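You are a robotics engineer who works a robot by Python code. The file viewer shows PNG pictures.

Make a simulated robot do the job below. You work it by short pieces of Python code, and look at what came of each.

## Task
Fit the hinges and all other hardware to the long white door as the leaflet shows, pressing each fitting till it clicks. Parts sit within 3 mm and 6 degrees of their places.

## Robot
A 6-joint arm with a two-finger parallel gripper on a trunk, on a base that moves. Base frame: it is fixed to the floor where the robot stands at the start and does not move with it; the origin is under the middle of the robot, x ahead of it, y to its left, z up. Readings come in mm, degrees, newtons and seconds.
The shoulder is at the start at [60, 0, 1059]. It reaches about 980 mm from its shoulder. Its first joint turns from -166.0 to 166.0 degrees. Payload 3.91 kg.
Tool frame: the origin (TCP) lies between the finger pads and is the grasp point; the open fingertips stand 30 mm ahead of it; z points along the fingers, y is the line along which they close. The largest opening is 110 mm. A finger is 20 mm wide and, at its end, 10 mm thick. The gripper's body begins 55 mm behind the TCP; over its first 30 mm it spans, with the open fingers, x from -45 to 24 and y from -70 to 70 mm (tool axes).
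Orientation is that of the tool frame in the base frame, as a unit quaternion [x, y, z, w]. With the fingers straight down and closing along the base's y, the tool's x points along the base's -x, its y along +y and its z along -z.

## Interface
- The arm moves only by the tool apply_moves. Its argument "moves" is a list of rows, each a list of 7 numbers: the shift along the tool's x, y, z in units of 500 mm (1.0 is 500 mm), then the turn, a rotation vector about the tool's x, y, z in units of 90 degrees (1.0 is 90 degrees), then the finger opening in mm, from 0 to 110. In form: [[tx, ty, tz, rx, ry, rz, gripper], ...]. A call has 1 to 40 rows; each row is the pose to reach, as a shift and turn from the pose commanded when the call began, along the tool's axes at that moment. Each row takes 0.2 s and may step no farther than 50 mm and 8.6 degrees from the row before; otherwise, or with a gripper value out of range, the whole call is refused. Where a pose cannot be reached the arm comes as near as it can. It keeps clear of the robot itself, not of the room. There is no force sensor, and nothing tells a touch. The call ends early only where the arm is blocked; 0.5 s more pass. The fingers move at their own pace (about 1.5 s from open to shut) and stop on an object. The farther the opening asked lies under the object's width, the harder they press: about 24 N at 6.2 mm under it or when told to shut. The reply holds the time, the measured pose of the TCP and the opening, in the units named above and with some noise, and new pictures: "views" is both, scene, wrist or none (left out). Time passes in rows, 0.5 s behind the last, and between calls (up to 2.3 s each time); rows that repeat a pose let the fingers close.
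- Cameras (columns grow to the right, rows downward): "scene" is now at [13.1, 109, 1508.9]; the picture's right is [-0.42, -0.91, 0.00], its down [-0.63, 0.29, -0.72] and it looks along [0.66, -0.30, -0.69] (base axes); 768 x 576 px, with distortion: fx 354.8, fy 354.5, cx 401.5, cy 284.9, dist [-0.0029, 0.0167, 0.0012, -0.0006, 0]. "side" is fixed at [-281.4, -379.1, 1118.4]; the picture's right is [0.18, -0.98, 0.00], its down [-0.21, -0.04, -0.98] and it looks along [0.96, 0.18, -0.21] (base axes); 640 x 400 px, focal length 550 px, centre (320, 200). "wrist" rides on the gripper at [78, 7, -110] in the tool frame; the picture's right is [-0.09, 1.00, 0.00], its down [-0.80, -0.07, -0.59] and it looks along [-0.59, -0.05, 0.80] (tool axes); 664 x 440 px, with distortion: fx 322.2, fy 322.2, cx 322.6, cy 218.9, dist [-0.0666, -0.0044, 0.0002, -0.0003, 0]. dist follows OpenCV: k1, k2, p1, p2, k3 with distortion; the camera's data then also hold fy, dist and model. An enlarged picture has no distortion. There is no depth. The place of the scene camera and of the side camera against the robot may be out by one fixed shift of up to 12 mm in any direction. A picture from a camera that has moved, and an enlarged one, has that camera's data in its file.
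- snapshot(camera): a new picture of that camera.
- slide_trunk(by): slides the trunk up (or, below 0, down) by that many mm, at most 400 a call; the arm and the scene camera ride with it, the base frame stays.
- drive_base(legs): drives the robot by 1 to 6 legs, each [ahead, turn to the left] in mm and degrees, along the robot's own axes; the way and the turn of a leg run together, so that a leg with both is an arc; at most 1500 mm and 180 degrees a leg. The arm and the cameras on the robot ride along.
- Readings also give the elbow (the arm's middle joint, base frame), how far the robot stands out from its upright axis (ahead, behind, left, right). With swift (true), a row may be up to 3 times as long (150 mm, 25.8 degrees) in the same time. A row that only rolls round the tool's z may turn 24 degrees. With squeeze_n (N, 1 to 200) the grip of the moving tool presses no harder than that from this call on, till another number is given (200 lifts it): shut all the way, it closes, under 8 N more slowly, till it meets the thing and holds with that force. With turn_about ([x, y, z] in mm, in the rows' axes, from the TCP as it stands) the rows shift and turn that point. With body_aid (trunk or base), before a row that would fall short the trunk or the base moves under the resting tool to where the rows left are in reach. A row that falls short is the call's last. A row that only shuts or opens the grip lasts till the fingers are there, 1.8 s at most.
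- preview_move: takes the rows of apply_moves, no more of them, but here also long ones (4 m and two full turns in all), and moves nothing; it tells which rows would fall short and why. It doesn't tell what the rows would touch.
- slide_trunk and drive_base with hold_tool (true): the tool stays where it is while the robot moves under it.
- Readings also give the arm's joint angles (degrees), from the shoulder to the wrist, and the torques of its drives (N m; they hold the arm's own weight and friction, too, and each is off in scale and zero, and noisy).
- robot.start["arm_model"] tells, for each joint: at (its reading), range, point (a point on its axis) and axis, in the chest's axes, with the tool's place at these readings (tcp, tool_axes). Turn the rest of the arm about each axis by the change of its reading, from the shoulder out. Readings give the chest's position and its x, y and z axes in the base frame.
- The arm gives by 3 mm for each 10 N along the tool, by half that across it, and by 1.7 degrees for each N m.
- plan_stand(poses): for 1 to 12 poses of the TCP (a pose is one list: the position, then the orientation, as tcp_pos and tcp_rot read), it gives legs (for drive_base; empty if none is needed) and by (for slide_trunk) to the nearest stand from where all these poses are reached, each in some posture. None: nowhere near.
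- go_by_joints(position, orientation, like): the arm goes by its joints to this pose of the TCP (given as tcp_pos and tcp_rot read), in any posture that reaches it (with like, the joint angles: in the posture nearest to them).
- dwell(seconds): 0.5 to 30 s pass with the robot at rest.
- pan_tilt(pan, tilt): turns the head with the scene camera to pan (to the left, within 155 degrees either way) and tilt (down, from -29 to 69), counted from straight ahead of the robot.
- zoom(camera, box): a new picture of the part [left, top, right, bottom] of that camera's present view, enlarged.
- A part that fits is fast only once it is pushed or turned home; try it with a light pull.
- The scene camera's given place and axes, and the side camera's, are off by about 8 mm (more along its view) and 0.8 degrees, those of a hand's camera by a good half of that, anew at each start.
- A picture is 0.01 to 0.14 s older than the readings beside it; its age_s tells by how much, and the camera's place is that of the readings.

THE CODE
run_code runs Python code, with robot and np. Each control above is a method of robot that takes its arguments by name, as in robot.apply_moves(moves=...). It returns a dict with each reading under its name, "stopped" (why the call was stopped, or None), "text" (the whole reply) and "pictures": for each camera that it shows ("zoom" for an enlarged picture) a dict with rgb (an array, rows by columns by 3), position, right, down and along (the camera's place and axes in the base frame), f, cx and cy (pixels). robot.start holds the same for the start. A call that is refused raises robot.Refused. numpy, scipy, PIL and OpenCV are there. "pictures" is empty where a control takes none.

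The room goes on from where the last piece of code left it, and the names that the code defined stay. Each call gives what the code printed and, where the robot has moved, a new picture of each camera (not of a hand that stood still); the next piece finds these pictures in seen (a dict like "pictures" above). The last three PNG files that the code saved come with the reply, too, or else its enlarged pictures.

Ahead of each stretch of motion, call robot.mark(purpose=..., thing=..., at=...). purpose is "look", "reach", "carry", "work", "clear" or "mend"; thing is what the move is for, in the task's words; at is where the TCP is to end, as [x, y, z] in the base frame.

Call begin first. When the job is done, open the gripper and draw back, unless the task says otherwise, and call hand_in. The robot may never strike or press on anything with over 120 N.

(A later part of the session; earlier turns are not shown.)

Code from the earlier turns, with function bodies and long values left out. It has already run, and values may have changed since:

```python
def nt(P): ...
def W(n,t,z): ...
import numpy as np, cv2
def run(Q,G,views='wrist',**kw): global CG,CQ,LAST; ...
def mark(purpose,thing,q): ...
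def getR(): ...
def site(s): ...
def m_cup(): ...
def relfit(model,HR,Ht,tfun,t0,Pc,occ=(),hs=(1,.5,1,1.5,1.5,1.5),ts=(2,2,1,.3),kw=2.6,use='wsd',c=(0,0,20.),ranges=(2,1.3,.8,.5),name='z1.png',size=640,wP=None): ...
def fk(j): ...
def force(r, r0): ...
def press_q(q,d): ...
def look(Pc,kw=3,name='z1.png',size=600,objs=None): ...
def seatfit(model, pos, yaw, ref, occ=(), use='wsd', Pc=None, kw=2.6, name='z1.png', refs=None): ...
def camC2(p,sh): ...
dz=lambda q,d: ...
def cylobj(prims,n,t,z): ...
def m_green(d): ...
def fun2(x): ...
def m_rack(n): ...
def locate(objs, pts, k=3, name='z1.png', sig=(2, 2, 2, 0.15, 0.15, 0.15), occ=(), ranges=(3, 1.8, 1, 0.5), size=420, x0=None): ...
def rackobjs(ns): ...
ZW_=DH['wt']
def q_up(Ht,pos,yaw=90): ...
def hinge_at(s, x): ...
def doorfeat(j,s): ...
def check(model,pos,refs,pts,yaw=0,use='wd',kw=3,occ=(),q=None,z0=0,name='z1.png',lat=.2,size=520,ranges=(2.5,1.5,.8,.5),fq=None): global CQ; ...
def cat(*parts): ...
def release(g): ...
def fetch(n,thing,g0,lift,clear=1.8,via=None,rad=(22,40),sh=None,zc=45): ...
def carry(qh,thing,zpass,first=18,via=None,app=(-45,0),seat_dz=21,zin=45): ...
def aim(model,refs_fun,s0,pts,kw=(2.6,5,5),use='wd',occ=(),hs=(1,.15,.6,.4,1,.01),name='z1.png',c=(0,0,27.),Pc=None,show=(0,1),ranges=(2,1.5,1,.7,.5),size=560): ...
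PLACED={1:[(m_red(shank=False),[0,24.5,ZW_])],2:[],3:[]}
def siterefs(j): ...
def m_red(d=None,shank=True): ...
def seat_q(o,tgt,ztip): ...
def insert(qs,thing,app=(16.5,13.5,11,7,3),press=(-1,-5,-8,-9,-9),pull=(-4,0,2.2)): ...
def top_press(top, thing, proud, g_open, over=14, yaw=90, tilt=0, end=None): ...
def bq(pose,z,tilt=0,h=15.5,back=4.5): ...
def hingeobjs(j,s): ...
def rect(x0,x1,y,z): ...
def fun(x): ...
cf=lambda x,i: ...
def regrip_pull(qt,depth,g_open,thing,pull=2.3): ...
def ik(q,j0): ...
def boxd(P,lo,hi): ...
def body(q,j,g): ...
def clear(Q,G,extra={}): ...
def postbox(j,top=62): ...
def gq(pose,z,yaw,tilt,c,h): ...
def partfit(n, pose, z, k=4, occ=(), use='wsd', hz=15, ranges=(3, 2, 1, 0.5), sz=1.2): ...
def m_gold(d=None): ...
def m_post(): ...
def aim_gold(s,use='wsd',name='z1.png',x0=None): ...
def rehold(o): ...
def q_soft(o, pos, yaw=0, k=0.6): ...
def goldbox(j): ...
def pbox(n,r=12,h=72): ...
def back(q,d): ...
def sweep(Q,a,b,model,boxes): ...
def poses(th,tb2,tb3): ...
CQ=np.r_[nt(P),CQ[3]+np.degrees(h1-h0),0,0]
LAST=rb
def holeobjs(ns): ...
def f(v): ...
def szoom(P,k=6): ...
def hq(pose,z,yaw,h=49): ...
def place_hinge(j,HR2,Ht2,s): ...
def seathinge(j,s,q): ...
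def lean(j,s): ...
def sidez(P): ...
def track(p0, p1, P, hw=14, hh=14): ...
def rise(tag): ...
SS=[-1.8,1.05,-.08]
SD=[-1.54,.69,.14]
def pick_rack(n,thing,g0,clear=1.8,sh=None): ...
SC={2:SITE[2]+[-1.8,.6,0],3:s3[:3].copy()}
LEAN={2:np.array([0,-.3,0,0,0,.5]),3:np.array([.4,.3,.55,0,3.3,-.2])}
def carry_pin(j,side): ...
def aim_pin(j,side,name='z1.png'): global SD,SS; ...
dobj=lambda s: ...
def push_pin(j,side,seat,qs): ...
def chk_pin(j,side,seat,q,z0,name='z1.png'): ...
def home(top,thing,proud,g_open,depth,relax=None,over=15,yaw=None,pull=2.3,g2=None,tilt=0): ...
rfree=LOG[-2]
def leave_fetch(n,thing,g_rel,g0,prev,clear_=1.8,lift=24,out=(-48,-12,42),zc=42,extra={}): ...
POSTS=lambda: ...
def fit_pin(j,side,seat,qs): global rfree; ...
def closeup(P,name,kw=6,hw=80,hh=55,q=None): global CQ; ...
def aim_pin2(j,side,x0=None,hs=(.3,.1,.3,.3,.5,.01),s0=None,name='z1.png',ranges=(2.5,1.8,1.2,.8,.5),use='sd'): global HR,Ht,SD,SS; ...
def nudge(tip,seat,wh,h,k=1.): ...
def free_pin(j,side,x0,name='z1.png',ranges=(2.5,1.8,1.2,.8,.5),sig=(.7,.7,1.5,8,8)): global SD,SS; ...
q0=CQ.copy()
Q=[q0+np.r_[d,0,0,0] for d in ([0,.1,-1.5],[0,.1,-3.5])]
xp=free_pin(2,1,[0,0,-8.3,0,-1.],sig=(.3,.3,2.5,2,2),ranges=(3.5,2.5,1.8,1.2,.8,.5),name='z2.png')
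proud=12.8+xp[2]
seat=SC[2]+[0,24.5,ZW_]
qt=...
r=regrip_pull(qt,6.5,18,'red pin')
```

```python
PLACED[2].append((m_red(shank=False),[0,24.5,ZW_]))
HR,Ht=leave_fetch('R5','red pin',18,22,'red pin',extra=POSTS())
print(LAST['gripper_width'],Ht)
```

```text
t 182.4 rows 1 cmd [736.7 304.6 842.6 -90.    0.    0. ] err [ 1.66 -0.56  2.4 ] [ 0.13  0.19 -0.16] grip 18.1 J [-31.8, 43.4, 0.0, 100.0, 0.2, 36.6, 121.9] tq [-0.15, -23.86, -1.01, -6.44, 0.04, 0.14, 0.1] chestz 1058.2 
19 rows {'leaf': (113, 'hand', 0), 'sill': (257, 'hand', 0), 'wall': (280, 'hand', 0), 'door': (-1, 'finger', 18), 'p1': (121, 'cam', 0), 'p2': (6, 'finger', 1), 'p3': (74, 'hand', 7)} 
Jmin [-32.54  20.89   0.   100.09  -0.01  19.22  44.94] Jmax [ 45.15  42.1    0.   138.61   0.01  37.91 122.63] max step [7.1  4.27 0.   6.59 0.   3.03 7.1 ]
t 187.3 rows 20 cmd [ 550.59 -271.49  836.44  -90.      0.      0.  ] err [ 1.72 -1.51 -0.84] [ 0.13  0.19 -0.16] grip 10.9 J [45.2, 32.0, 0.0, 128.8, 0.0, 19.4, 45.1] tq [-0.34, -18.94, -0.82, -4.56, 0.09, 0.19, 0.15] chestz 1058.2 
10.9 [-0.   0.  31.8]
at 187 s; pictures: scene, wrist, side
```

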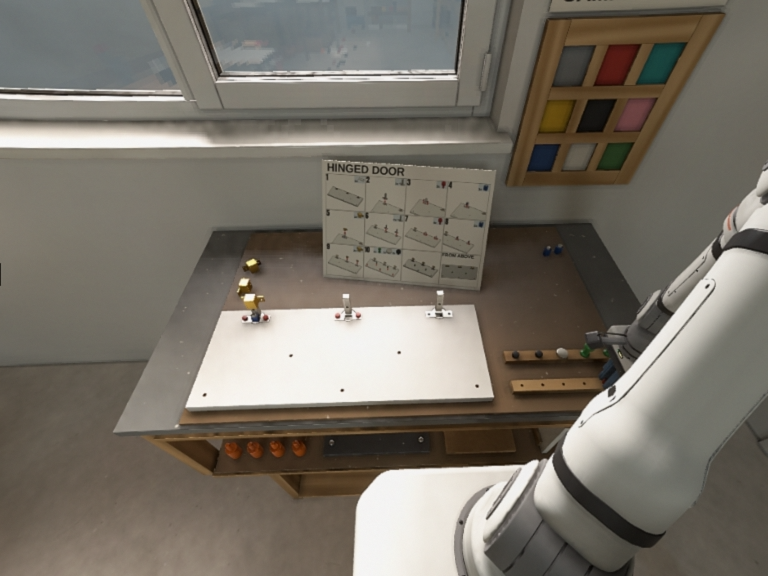

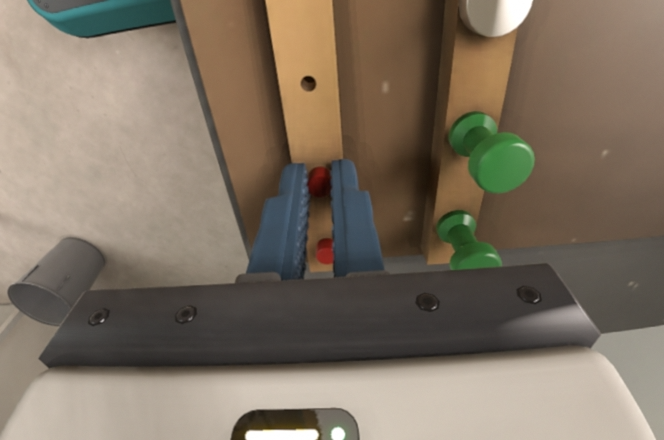

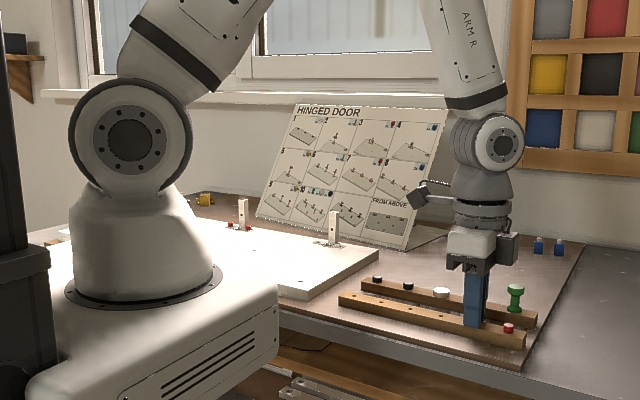

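```python
x3,ims=lean(3,SC[3]); LEAN[3]=x3
r=carry_pin(3,-1)
seat,o,tip,wh=aim_pin2(3,-1,hs=(1,.15,.6,.4,.8,.01))
```

```text
fit n 685 median err mm 0.24
hinge 3 [ 0.78  0.63 -0.79 -0.41  2.89 -0.33]
t 190.7 rows 14 cmd [736.72  35.77 860.49 -90.     0.     0.  ] err [ 0.59 -1.81 -0.49] [ 0.13  0.19 -0.16] grip 10.9 J [-2.7, 34.0, 0.0, 116.5, 0.3, 29.5, 92.8] tq [0.06, -20.68, -0.66, -5.67, 0.1, 0.09, -0.02] chestz 1058.2 
  fit n 1408 median err mm 0.15
pin [ 1.11 -0.04 -0.61 -0.12 -0.86 -0.  ] sd [0.17 0.07 0.28 0.28 0.39 0.01] 
site [736.96  59.26 807.21] change [ 0.24 -1.01  0.33] sd [0.12 0.21 0.29]
hinge [ 0.17  0.35 -0.01 -0.18  3.45 -0.29] wing hole off [0.2  0.36 1.87] 
TIP rel. hole [-0.24  1.86  7.48] pin axis lean (n,t) deg [-0.12  0.86]
at 191 s; pictures: scene, wrist, side, z1.png
```

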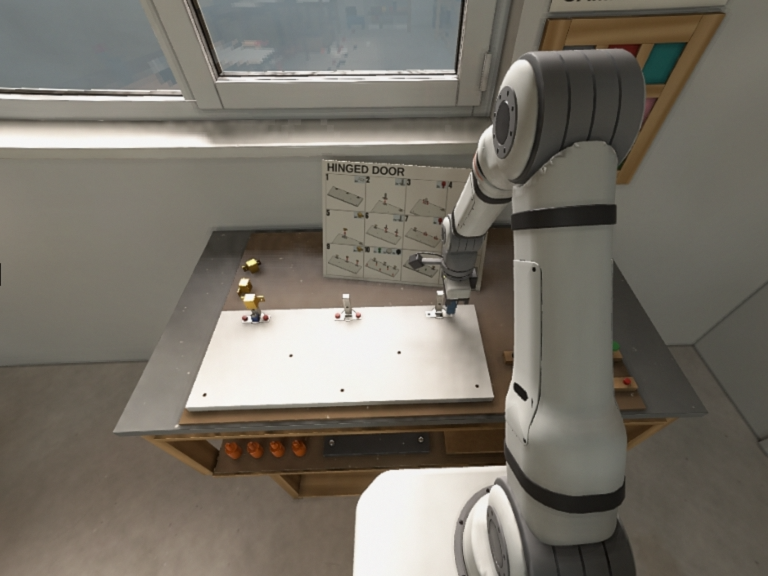

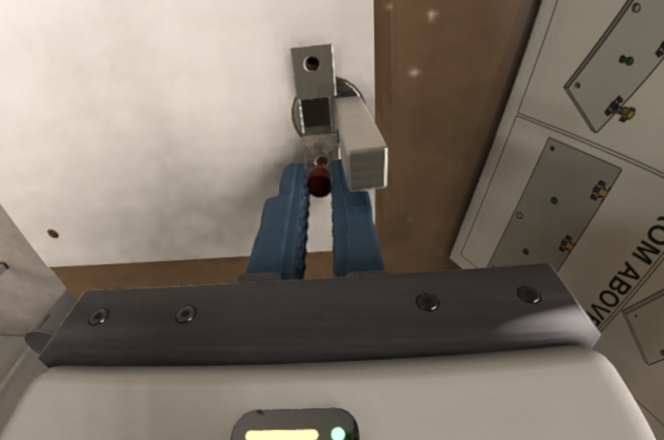

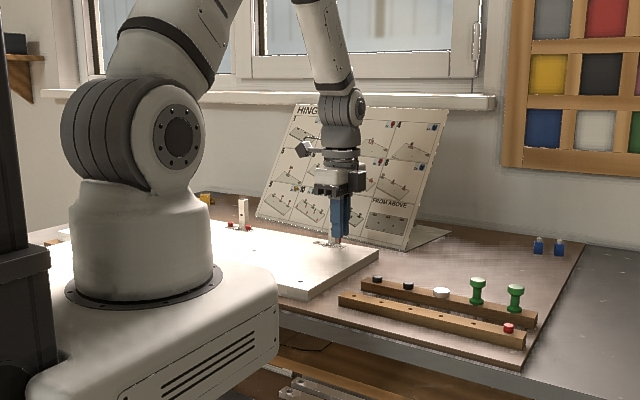

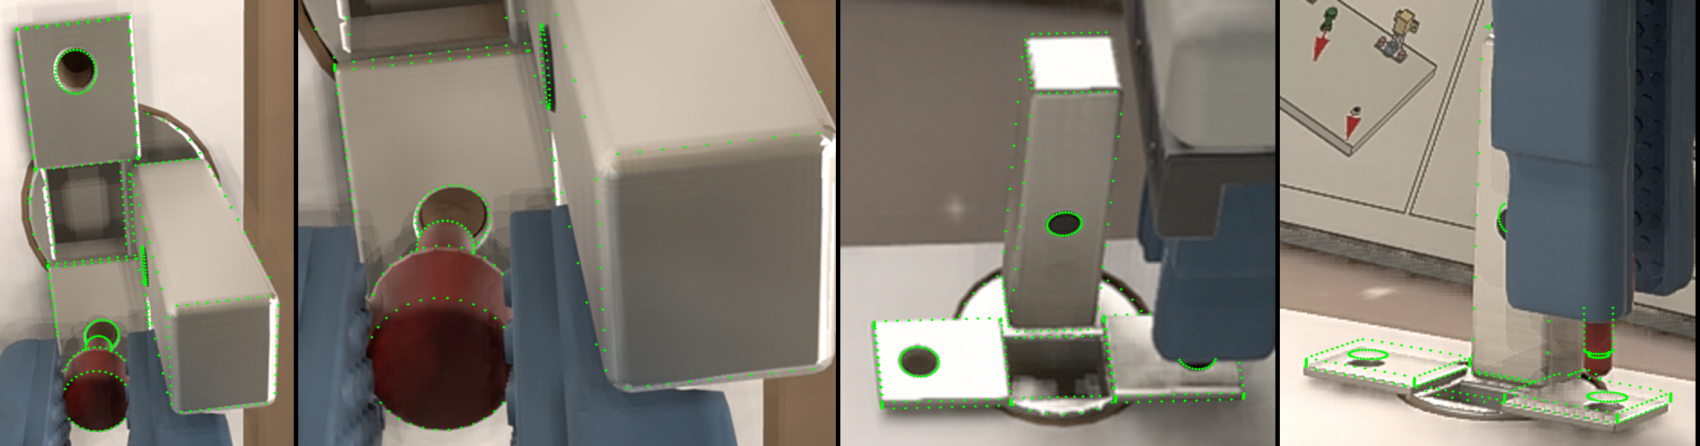

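```python
print(SS,SD)
SD=SD+[0,0,1.8]
seat,o,tip,wh=aim_pin2(3,-1,hs=(.5,.15,.6,.4,.8,.01),ranges=(3,2.2,1.5,1,.7,.5))
print(SS,SD,Ht)
```

```text
[-0.12 -0.09 -2.61] [-0.66  0.68 -2.18]
  fit n 1525 median err mm 0.13
pin [-0.25 -0.06  0.47 -0.08 -0.12 -0.  ] sd [0.13 0.07 0.21 0.28 0.37 0.01] 
site [737.12  59.59 807.48] change [0.16 0.33 0.27] sd [0.11 0.17 0.22]
hinge [ 0.08  0.29  0.63 -0.02  3.33 -0.23] wing hole off [0.14 0.29 2.41] 
TIP rel. hole [-0.43  1.24  6.75] pin axis lean (n,t) deg [-0.19  0.98]
[-0.54  0.28 -1.1 ] [-0.41  0.47  0.49] [ 0.78 -0.08 31.66]
at 191 s; pictures: z1.png
```

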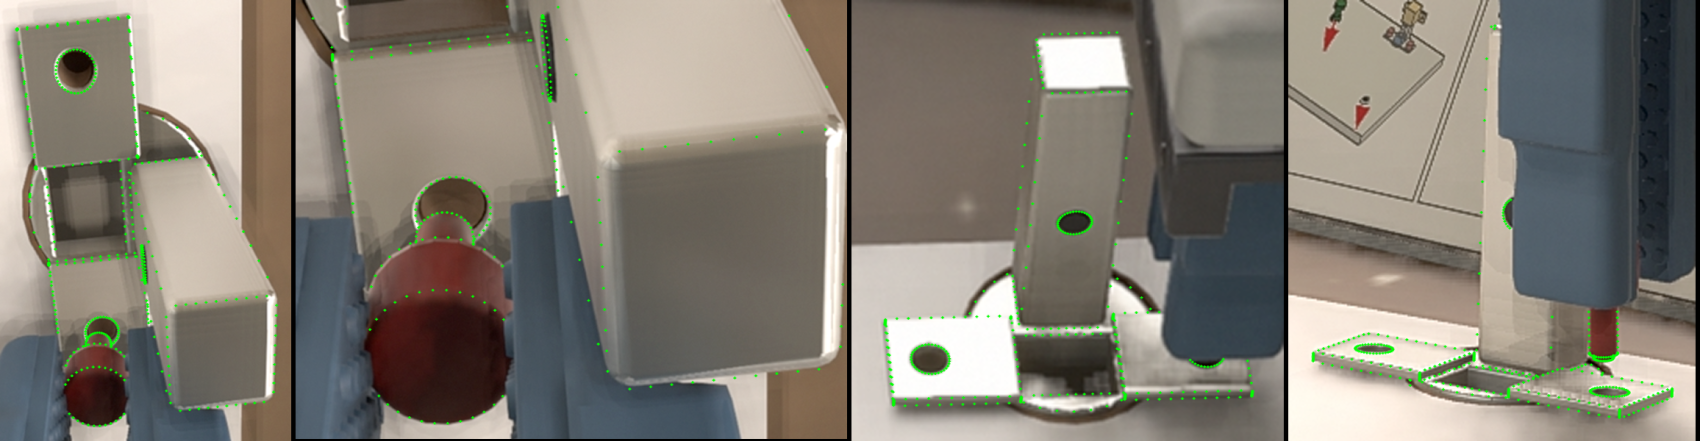

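```python
def nudge2(tip,seat,wh,h,k=.7):
    d=(seat+np.r_[wh[:2]*k,h+wh[2]-ZW_])-tip; q=CQ+np.r_[d,0,0,0]; print('nudge',d)
    q1=CQ+np.r_[d[:2],d[2]*.5,0,0,0]
    return run(np.array([q1,q]),np.zeros(2))
r=nudge2(tip,seat,wh,1.2); rfree=r
seat,o,tip,wh=aim_pin2(3,-1,hs=(.15,.05,.15,.2,.3,.01))
print('tip rel wing hole',tip-seat-[wh[0],wh[1],wh[2]-ZW_])
```

```text
nudge [ 0.53 -1.04 -4.94]
t 191.3 rows 2 cmd [737.25  34.73 855.54 -90.     0.     0.  ] err [ 1.06 -1.12  1.16] [ 0.13  0.19 -0.16] grip 10.9 J [-2.6, 34.6, 0.0, 116.4, 0.3, 29.1, 92.7] tq [-0.7, -21.01, -1.26, -6.23, -0.02, 0.14, 0.13] chestz 1058.2 
  fit n 1459 median err mm 0.12
pin [-0.01  0.    0.01 -0.04 -0.02 -0.  ] sd [0.08 0.04 0.11 0.17 0.24 0.01] 
site [736.94  59.85 805.95] change [-0.18  0.26 -1.53] sd [0.11 0.16 0.18]
hinge [ 0.11  0.25  0.67 -0.    3.36 -0.22] wing hole off [0.19 0.25 2.47] 
TIP rel. hole [ 0.3  -0.07  3.33] pin axis lean (n,t) deg [-0.24  1.  ]
tip rel wing hole [ 0.11 -0.32  2.66]
at 191 s; pictures: scene, wrist, side, z1.png
```

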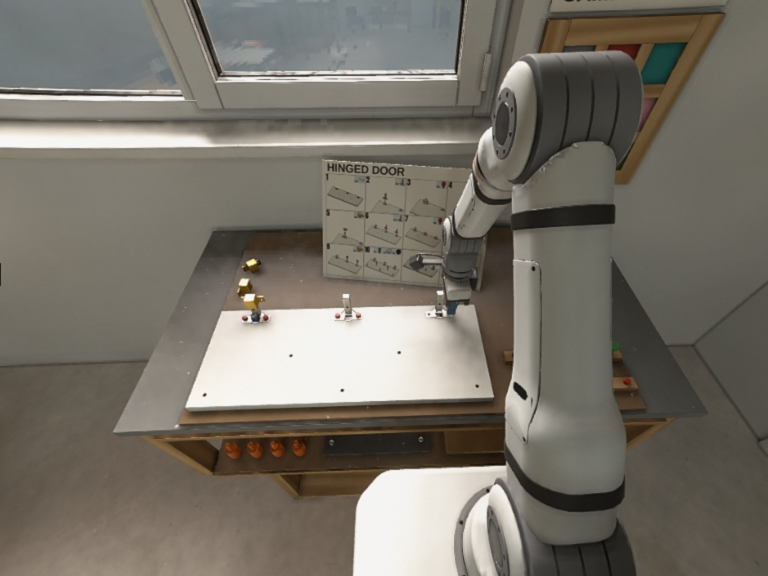

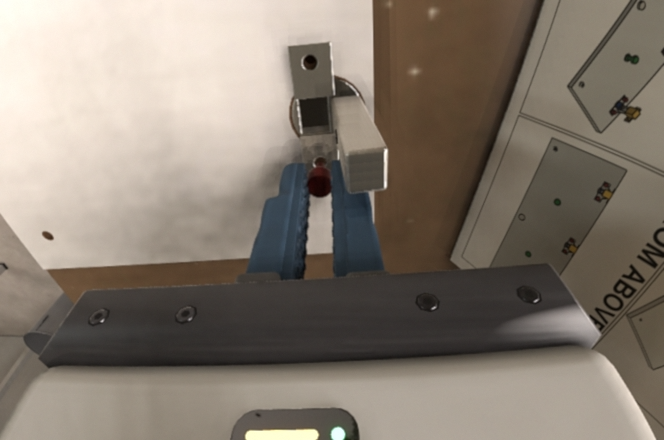

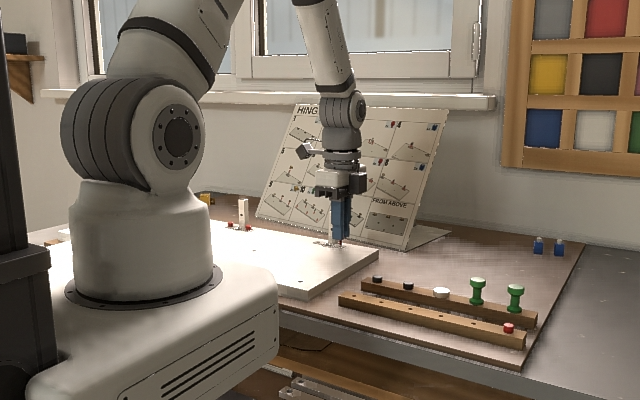

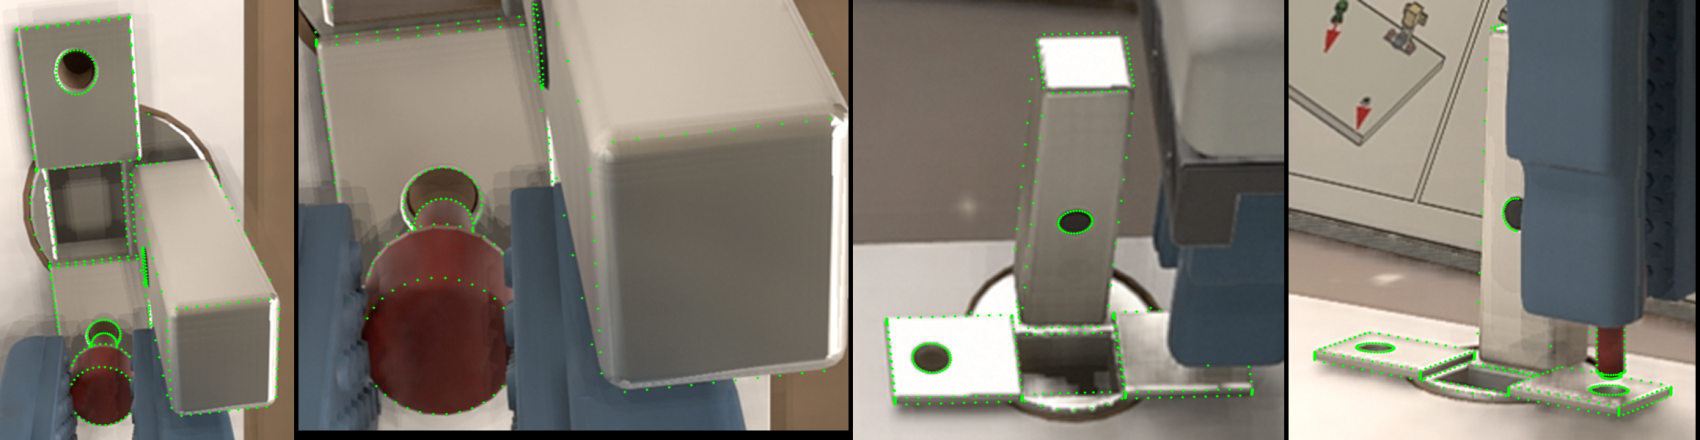

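```python
def enter_pin(j,side,tip,seat,lat=(0,0)):
    global q_in0,tip_in0
    q_in0=CQ.copy(); h=(tip-seat)[2]; tip_in0=h
    mark('carry','red pin',dz(CQ,-h-11.6))
    Q=[q_in0+[lat[0],lat[1],-h-.3,0,0,0],q_in0+[lat[0],lat[1],-h-2.6,0,0,0],q_in0+[lat[0],lat[1],-h-5.3,0,0,0]]
    r=run(np.array(Q),np.zeros(3)); print('force',force(r,rfree))
    return r
r=enter_pin(3,-1,tip,seat,(-.1,.15))
seat_,o,tip2,wh2=aim_pin2(3,-1,hs=(.15,.05,.3,.2,.5,.01))
```

```text
t 192.3 rows 3 cmd [737.15  34.88 846.92 -90.     0.     0.  ] err [ 0.86 -0.53  2.48] [ 0.13  0.19 -0.16] grip 10.9 J [-2.6, 35.4, 0.0, 116.4, 0.3, 28.3, 92.7] tq [-0.02, -18.37, -1.26, -4.86, 0.13, -0.14, -0.03] chestz 1058.4 
force [5.6 6.6]
  fit n 1099 median err mm 0.13
pin [-0.   -0.01 -0.06  0.01 -0.11  0.  ] sd [0.11 0.04 0.19 0.2  0.45 0.01] 
site [737.14  59.84 804.16] change [ 0.2  -0.01 -1.79] sd [0.18 0.4  0.57]
hinge [ 0.19  0.25  0.73  0.05  5.57 -0.09] wing hole off [0.34 0.25 2.51] 
TIP rel. hole [-0.02  0.05 -3.46] pin axis lean (n,t) deg [-0.22  1.11]
at 192 s; pictures: scene, wrist, side, z1.png
```

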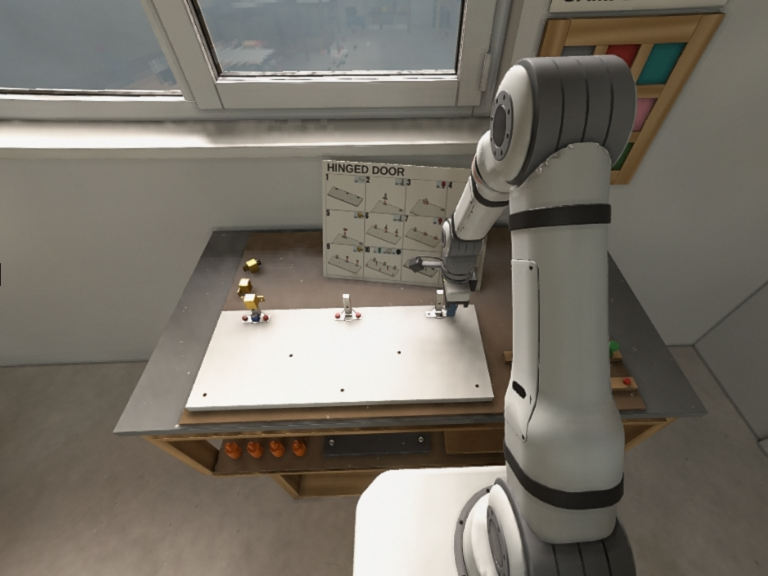

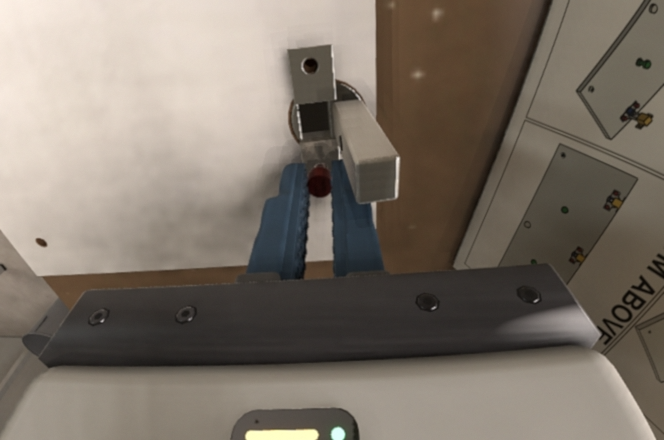

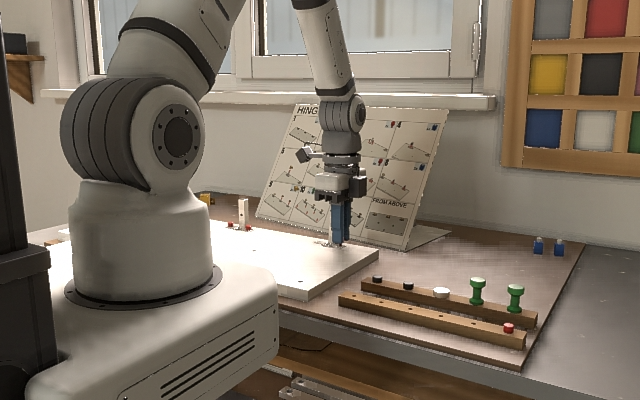

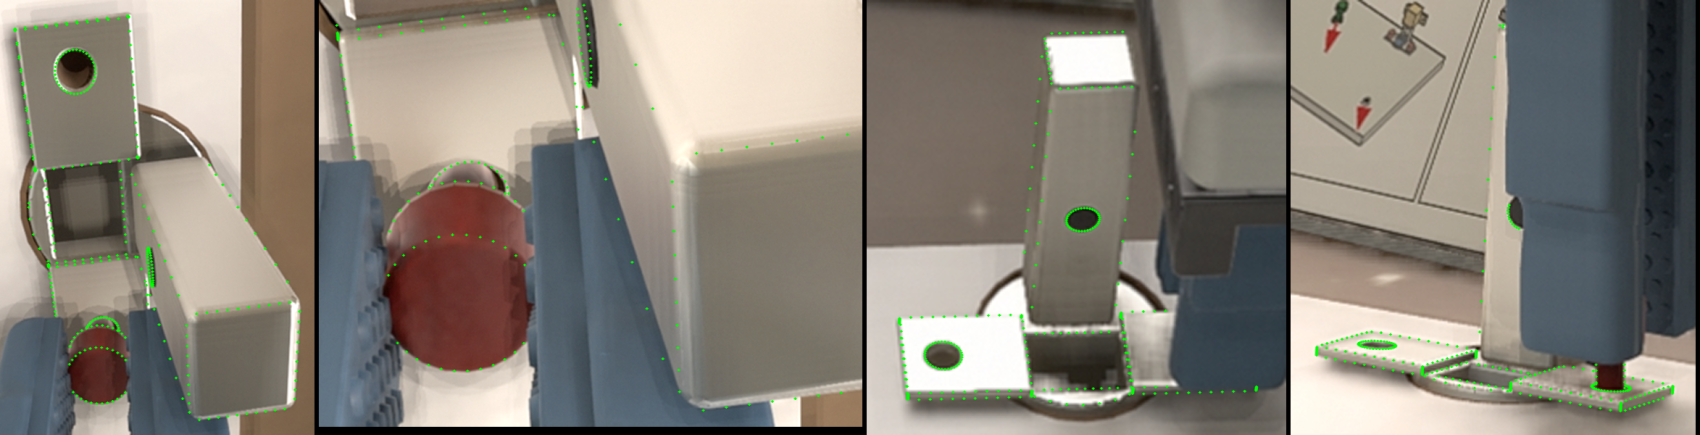

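```python
def snug_home(j,side,seat,d=6.3):
    global qt,proud
    q0=CQ.copy(); mark('work','red pin',dz(q0,-d))
    r=run(np.array([dz(q0,-d/2),dz(q0,-d)]),np.zeros(2)); print('force',force(r,rfree))
    keep=(SC[j].copy(),np.array(SS).copy(),np.array(SD).copy())
    _,o,tp,_=aim_pin2(j,side,hs=(.15,.05,1.2,.2,.5,.01),name='z2.png',ranges=(3,2.2,1.5,1,.7,.5))
    proud=12.8+(tp-SC[j]-[0,24.5*side,ZW_])[2]; print('proud',proud); return proud
seat_free=seat.copy(); site_free=seat-[0,-24.5,ZW_]
def reset_site(j,s):
    global SS,SD
    d=s-SC[j]; SS=SS+d; SD=SD+d; SC[j]=s.copy()
proud=snug_home(3,-1,seat)
reset_site(3,site_free+[0,0,.4])
if proud<6.5:
    seat=SC[3]+[0,-24.5,ZW_]
    qt=home(seat+[0,0,9],'red pin',proud+.5,18,6.5,relax=dz(CQ,2.0))
    x=chk_pin(3,-1,seat,qt,0)
```

```text
t 193.1 rows 2 cmd [737.15  34.88 840.62 -90.     0.     0.  ] err [ 1.74 -0.29  4.68] [ 0.09 -0.06 -0.16] grip 10.9 J [-2.6, 36.0, 0.0, 116.3, 0.3, 27.7, 92.7] tq [-0.39, -15.19, -1.09, -3.81, 0.08, -0.05, 0.06] chestz 1058.5 
force [12.4 11.8]
  fit n 943 median err mm 0.12
pin [-0.02 -0.01 -0.04  0.01 -0.19  0.  ] sd [0.14 0.04 0.26 0.2  0.48 0.01] 
site [737.13  59.87 801.83] change [-0.02  0.03 -2.33] sd [0.2  0.4  0.58]
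hinge [ 0.24  0.25  0.69  0.07  5.64 -0.04] wing hole off [0.41 0.25 2.45] 
TIP rel. hole [-0.01 -0.05 -7.38] pin axis lean (n,t) deg [-0.21  1.3 ]
proud 5.419301628158679
t 196.5 rows 11 cmd [736.94  35.35 832.15 -90.     0.     0.  ] err [ 1.21 -1.05 16.25] [ 0.12 -0.22 -0.16] grip 0.1 J [-2.6, 35.8, 0.0, 116.3, 0.3, 27.8, 92.7] tq [0.21, -4.63, -1.57, -0.06, 0.25, -0.69, 0.05] chestz 1059.7 
force [34.7 29.8]
  fit n 1104 median err mm 0.16
part off [-0.04 -0.05 -0.08] sd z 0.2 rot [ 0.06 -0.01 -0.  ] hand shift [-0.46 -0.8   0.48] [ 0.08 -0.38 -0.27]
at 197 s; pictures: scene, wrist, side, z2.png, z1.png
```

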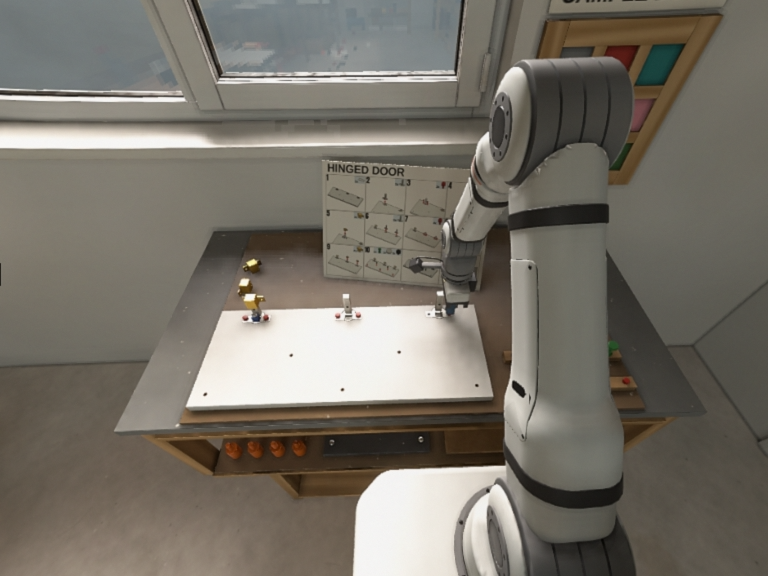

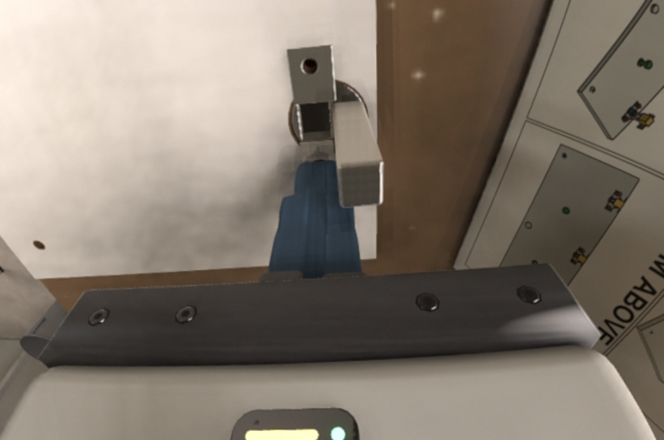

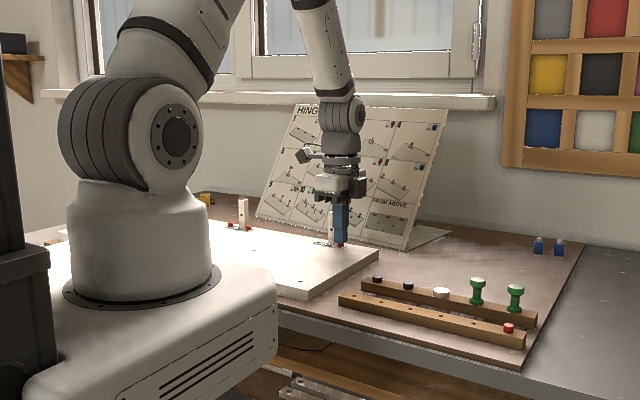

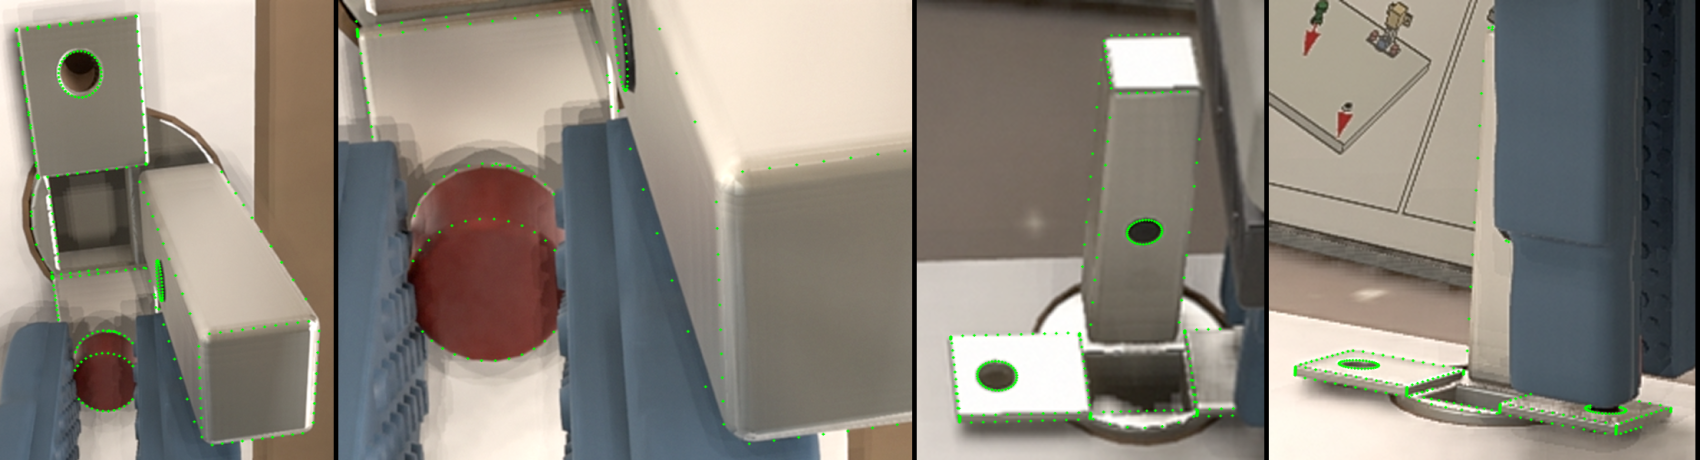

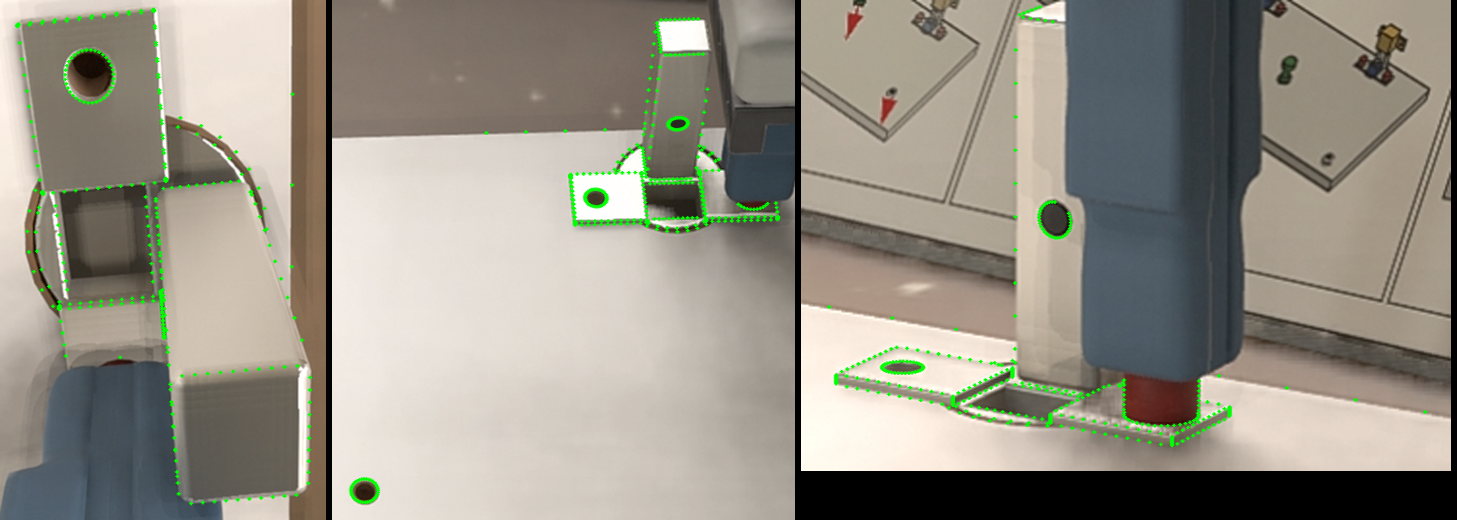

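```python
r=regrip_pull(qt,6.5,18,'red pin'); f=force(r,rfree); print(f,r['gripper_width'])
x=chk_pin(3,-1,seat,CQ,0)
closeup(W(*seat)+[0,0,6],'z2.png')
```

```text
t 198.8 rows 6 cmd [736.94  35.35 842.95 -90.     0.     0.  ] err [ 0.56 -0.77 -1.75] [ 0.29  0.22 -0.32] grip 10.5 J [-2.6, 36.3, 0.0, 116.5, 0.6, 27.1, 92.4] tq [1.28, -25.41, -0.94, -7.02, -0.15, 0.39, -0.04] chestz 1058.3 
[-9.4 -3.9] 10.5
  fit n 980 median err mm 0.15
part off [-0.08 -0.11  0.22] sd z 0.28 rot [-0.08 -0.26  0.  ] hand shift [-0.27  0.36 -2.58] [ 0.04 -0.09 -0.22]
at 199 s; pictures: scene, wrist, side, z1.png, z2.png
```

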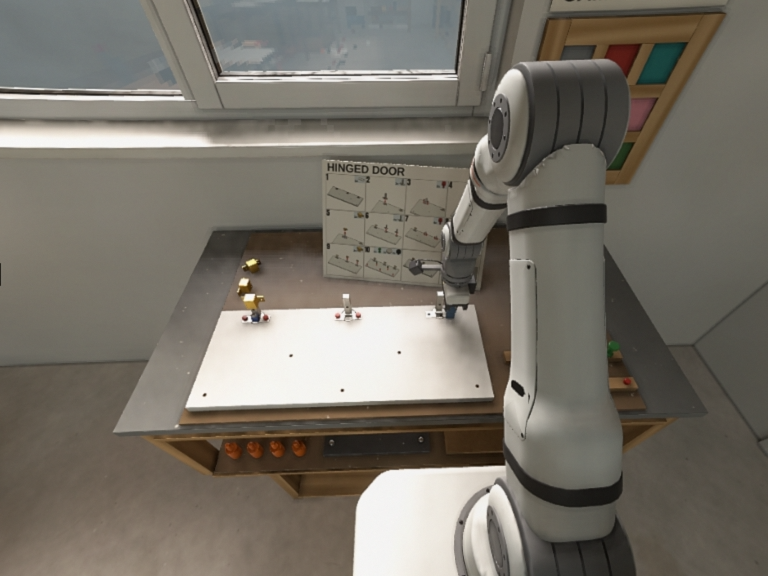

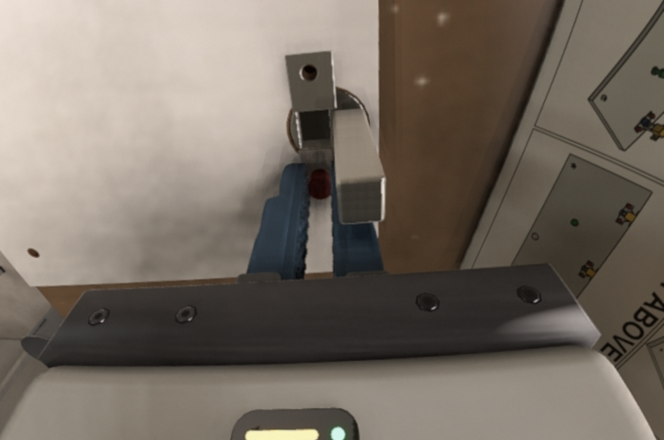

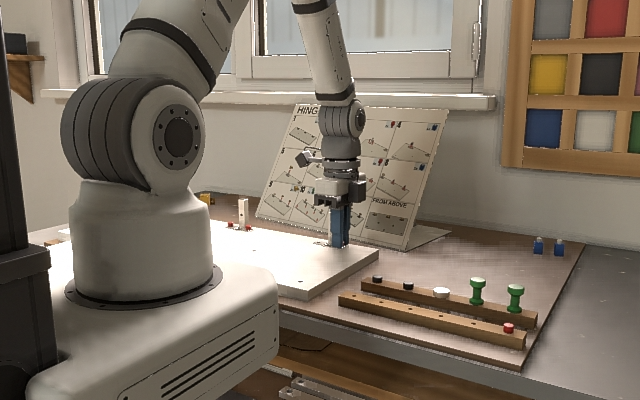

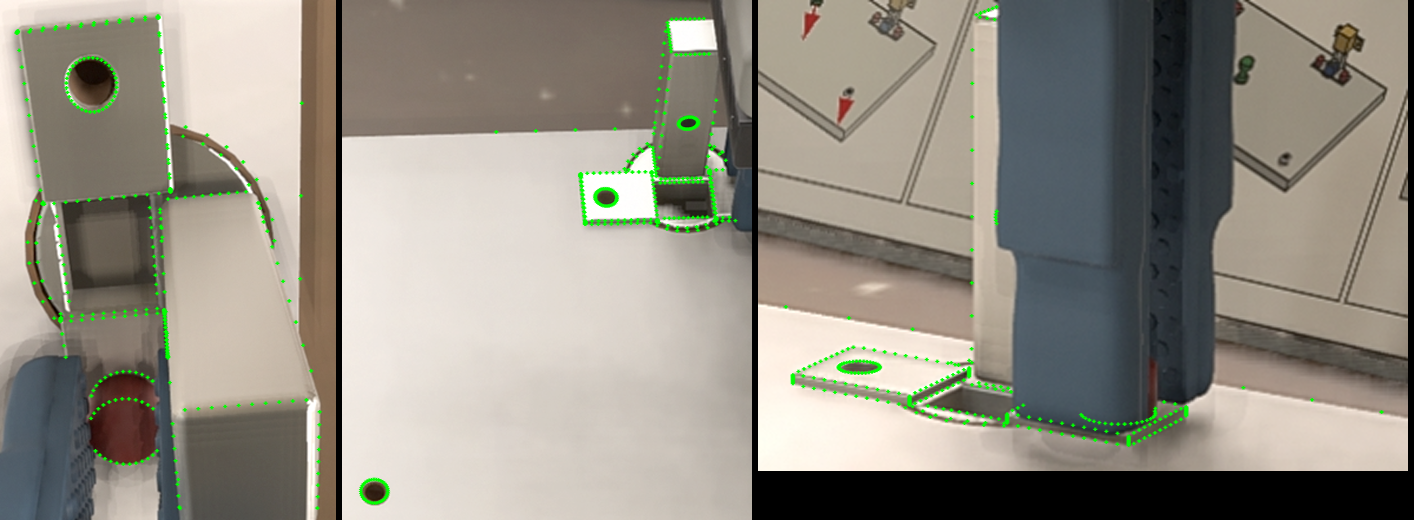

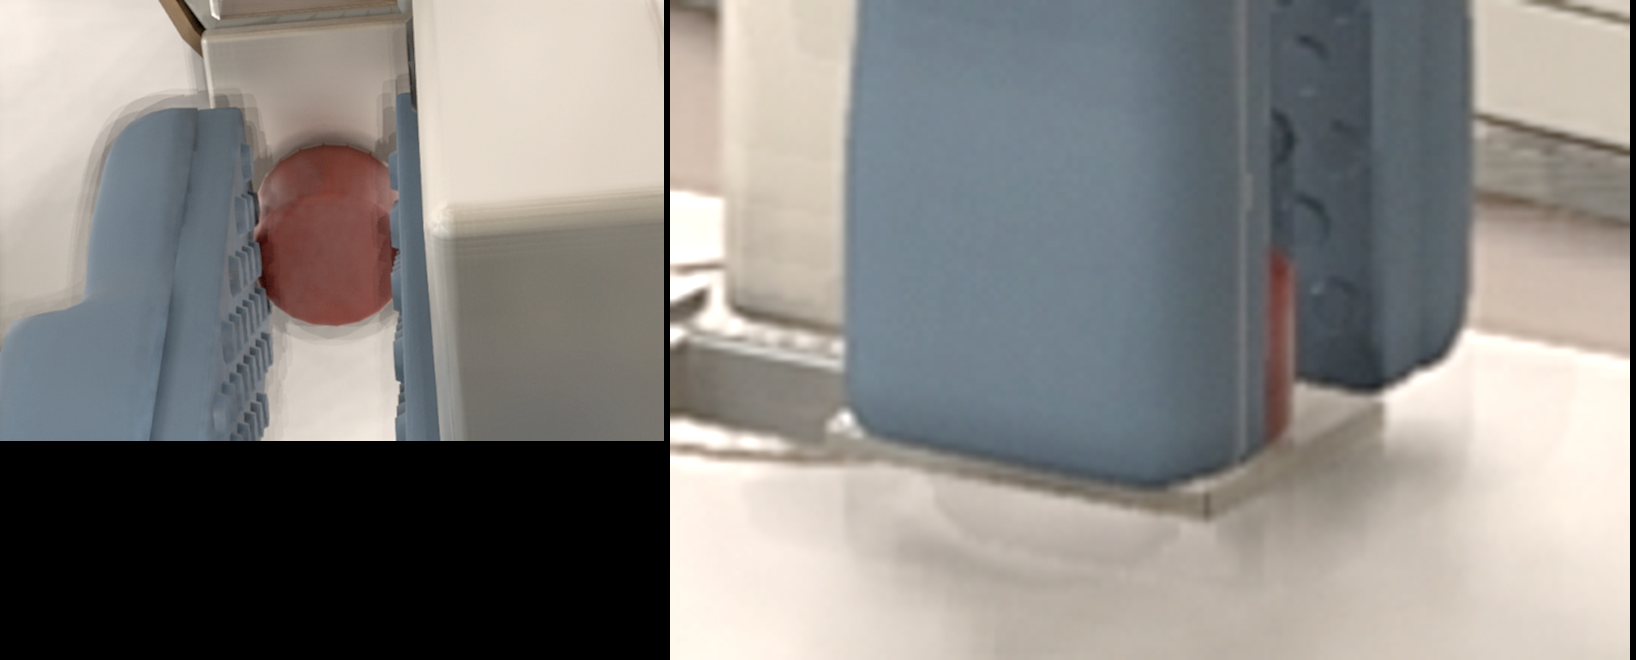

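```python
PLACED[3].append((m_red(shank=False),[0,-24.5,ZW_])); LEAN[3]=np.array([0,0,.1,0,.3,0.])
HR,Ht=leave_fetch('R6','red pin',18,22,'red pin',extra=POSTS())
print(LAST['gripper_width'],Ht)
if 9.5<LAST['gripper_width']<12.5:
    reset_site(3,np.array([737.0,59.7,807.0]))
    r=carry_pin(3,1)
    seat,o,tip,wh=aim_pin2(3,1,hs=(1,.15,.6,.4,.8,.01),ranges=(3,2.2,1.5,1,.7,.5))
```

```text
t 199.6 rows 1 cmd [736.94  35.35 842.95 -90.     0.     0.  ] err [ 1.97 -1.08  1.15] [ 0.29  0.22 -0.32] grip 17.8 J [-2.5, 36.1, 0.0, 116.4, 0.6, 27.6, 92.3] tq [-0.16, -20.2, -1.17, -5.76, -0.02, 0.24, 0.02] chestz 1058.5 
14 rows {'leaf': (75, 'hand', 0), 'sill': (257, 'hand', 0), 'wall': (280, 'hand', 0), 'door': (-1, 'finger', 13), 'p1': (361, 'cam', 0), 'p2': (159, 'cam', 0), 'p3': (4, 'finger', 0)} 
Jmin [ -2.72  24.22   0.   116.51  -0.01  22.63  40.82] Jmax [ 49.27  34.55   0.   131.33   0.01  29.49  92.8 ] max step [6.28 3.84 0.   5.37 0.   2.5  6.28]
t 203.5 rows 15 cmd [ 550.58 -315.55  836.44  -90.      0.      0.  ] err [ 0.74 -1.14 -0.14] [ 0.32  0.06 -0.16] grip 11.1 J [49.4, 34.4, 0.0, 123.0, 0.3, 23.0, 40.6] tq [-0.19, -20.14, -1.04, -4.8, 0.13, 0.17, 0.03] chestz 1058.4 
11.1 [-0.   0.  31.8]
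t 207.1 rows 16 cmd [737.   84.2 860.6 -90.    0.    0. ] err [ 1.21 -1.64  0.6 ] [ 0.32  0.06 -0.16] grip 11.1 J [-8.5, 34.3, 0.0, 115.5, 0.6, 30.3, 98.2] tq [0.34, -21.8, -1.11, -5.64, 0.17, 0.09, 0.06] chestz 1058.5 
  fit n 1320 median err mm 0.13
pin [ 1.08 -0.02  0.02 -0.26 -1.08 -0.  ] sd [0.12 0.06 0.2  0.27 0.34 0.01] 
site [737.22  59.1  805.5 ] change [ 0.22 -0.6  -1.5 ] sd [0.07 0.09 0.15]
hinge [0.26 0.26 0.07 0.08 0.2  0.11] wing hole off [0.19 0.25 1.92] 
TIP rel. hole [-0.16  1.35  8.68] pin axis lean (n,t) deg [-0.26  1.08]
at 207 s; pictures: scene, wrist, side, z1.png
```

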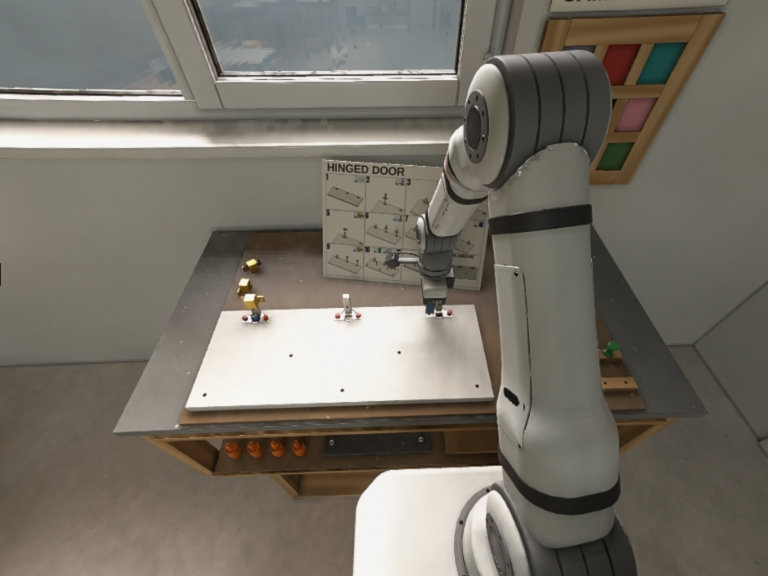

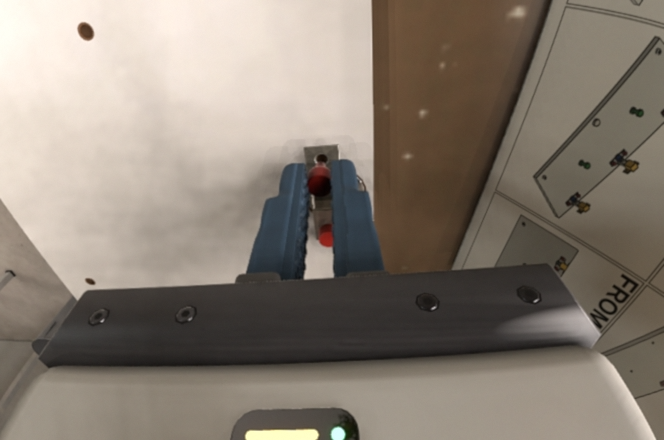

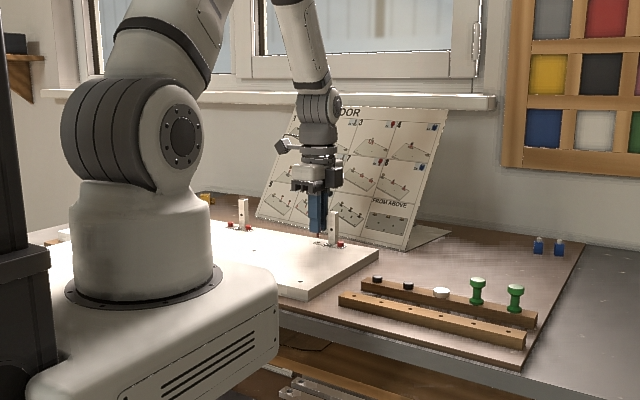

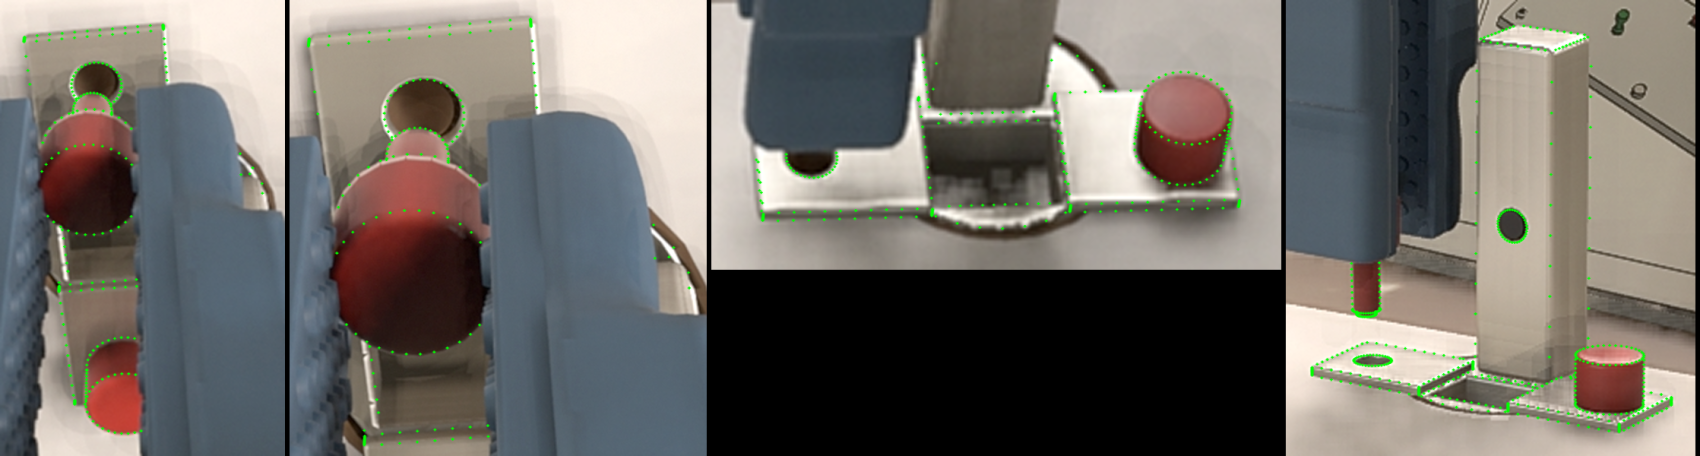

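```python
r=nudge2(tip,seat,wh,1.8); rfree=r
seat,o,tip,wh=aim_pin2(3,1,hs=(.15,.05,.15,.2,.3,.01),name='z2.png')
e=tip-seat-[wh[0]*.7,wh[1]*.7,wh[2]-ZW_]; print('tip rel target',e)
seat_free=seat.copy(); site_free=SC[3].copy()
if np.hypot(*e[:2])<.5:
    r=enter_pin(3,1,tip,seat,-e[:2]*.5)
    seat_,o,tip2,wh2=aim_pin2(3,1,hs=(.15,.05,.3,.2,.5,.01))
```

```text
nudge [ 0.29 -1.17 -6.76]
t 207.9 rows 2 cmd [737.29  83.03 853.84 -90.     0.     0.  ] err [ 1.03 -0.21  1.86] [ 0.32  0.06 -0.16] grip 11.1 J [-8.4, 35.1, 0.0, 115.5, 0.6, 29.4, 98.1] tq [-0.63, -21.77, -0.93, -6.2, 0.02, 0.1, 0.04] chestz 1058.4 
  fit n 1290 median err mm 0.14
pin [ 0.03 -0.01 -0.04 -0.04 -0.13 -0.  ] sd [0.07 0.04 0.11 0.17 0.23 0.01] 
site [737.15  59.39 805.63] change [-0.07  0.29  0.13] sd [0.07 0.09 0.13]
hinge [0.3  0.33 0.02 0.11 0.05 0.09] wing hole off [0.25 0.32 1.89] 
TIP rel. hole [ 0.21 -0.13  1.84] pin axis lean (n,t) deg [-0.3   1.22]
tip rel target [ 0.03 -0.35  1.75]
t 208.6 rows 3 cmd [737.28  83.21 846.7  -90.     0.     0.  ] err [ 1.37 -0.69  2.3 ] [ 0.29  0.22 -0.32] grip 11.1 J [-8.3, 35.8, 0.0, 115.4, 0.8, 28.9, 97.9] tq [0.19, -20.14, -0.94, -5.07, -0.06, -0.22, 0.13] chestz 1058.5 
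force [3.4 5.4]
  fit n 723 median err mm 0.14
pin [ 0.05 -0.01 -0.01  0.01  0.07  0.  ] sd [0.11 0.04 0.2  0.2  0.45 0.01] 
site [737.44  59.73 803.02] change [ 0.28  0.34 -2.6 ] sd [0.09 0.23 0.32]
hinge [ 0.3   0.37 -0.03  0.23 -0.01  0.17] wing hole off [0.2  0.36 1.88] 
TIP rel. hole [-0.11 -0.23 -2.69] pin axis lean (n,t) deg [-0.29  1.15]
at 209 s; pictures: scene, wrist, side, z2.png, z1.png
```

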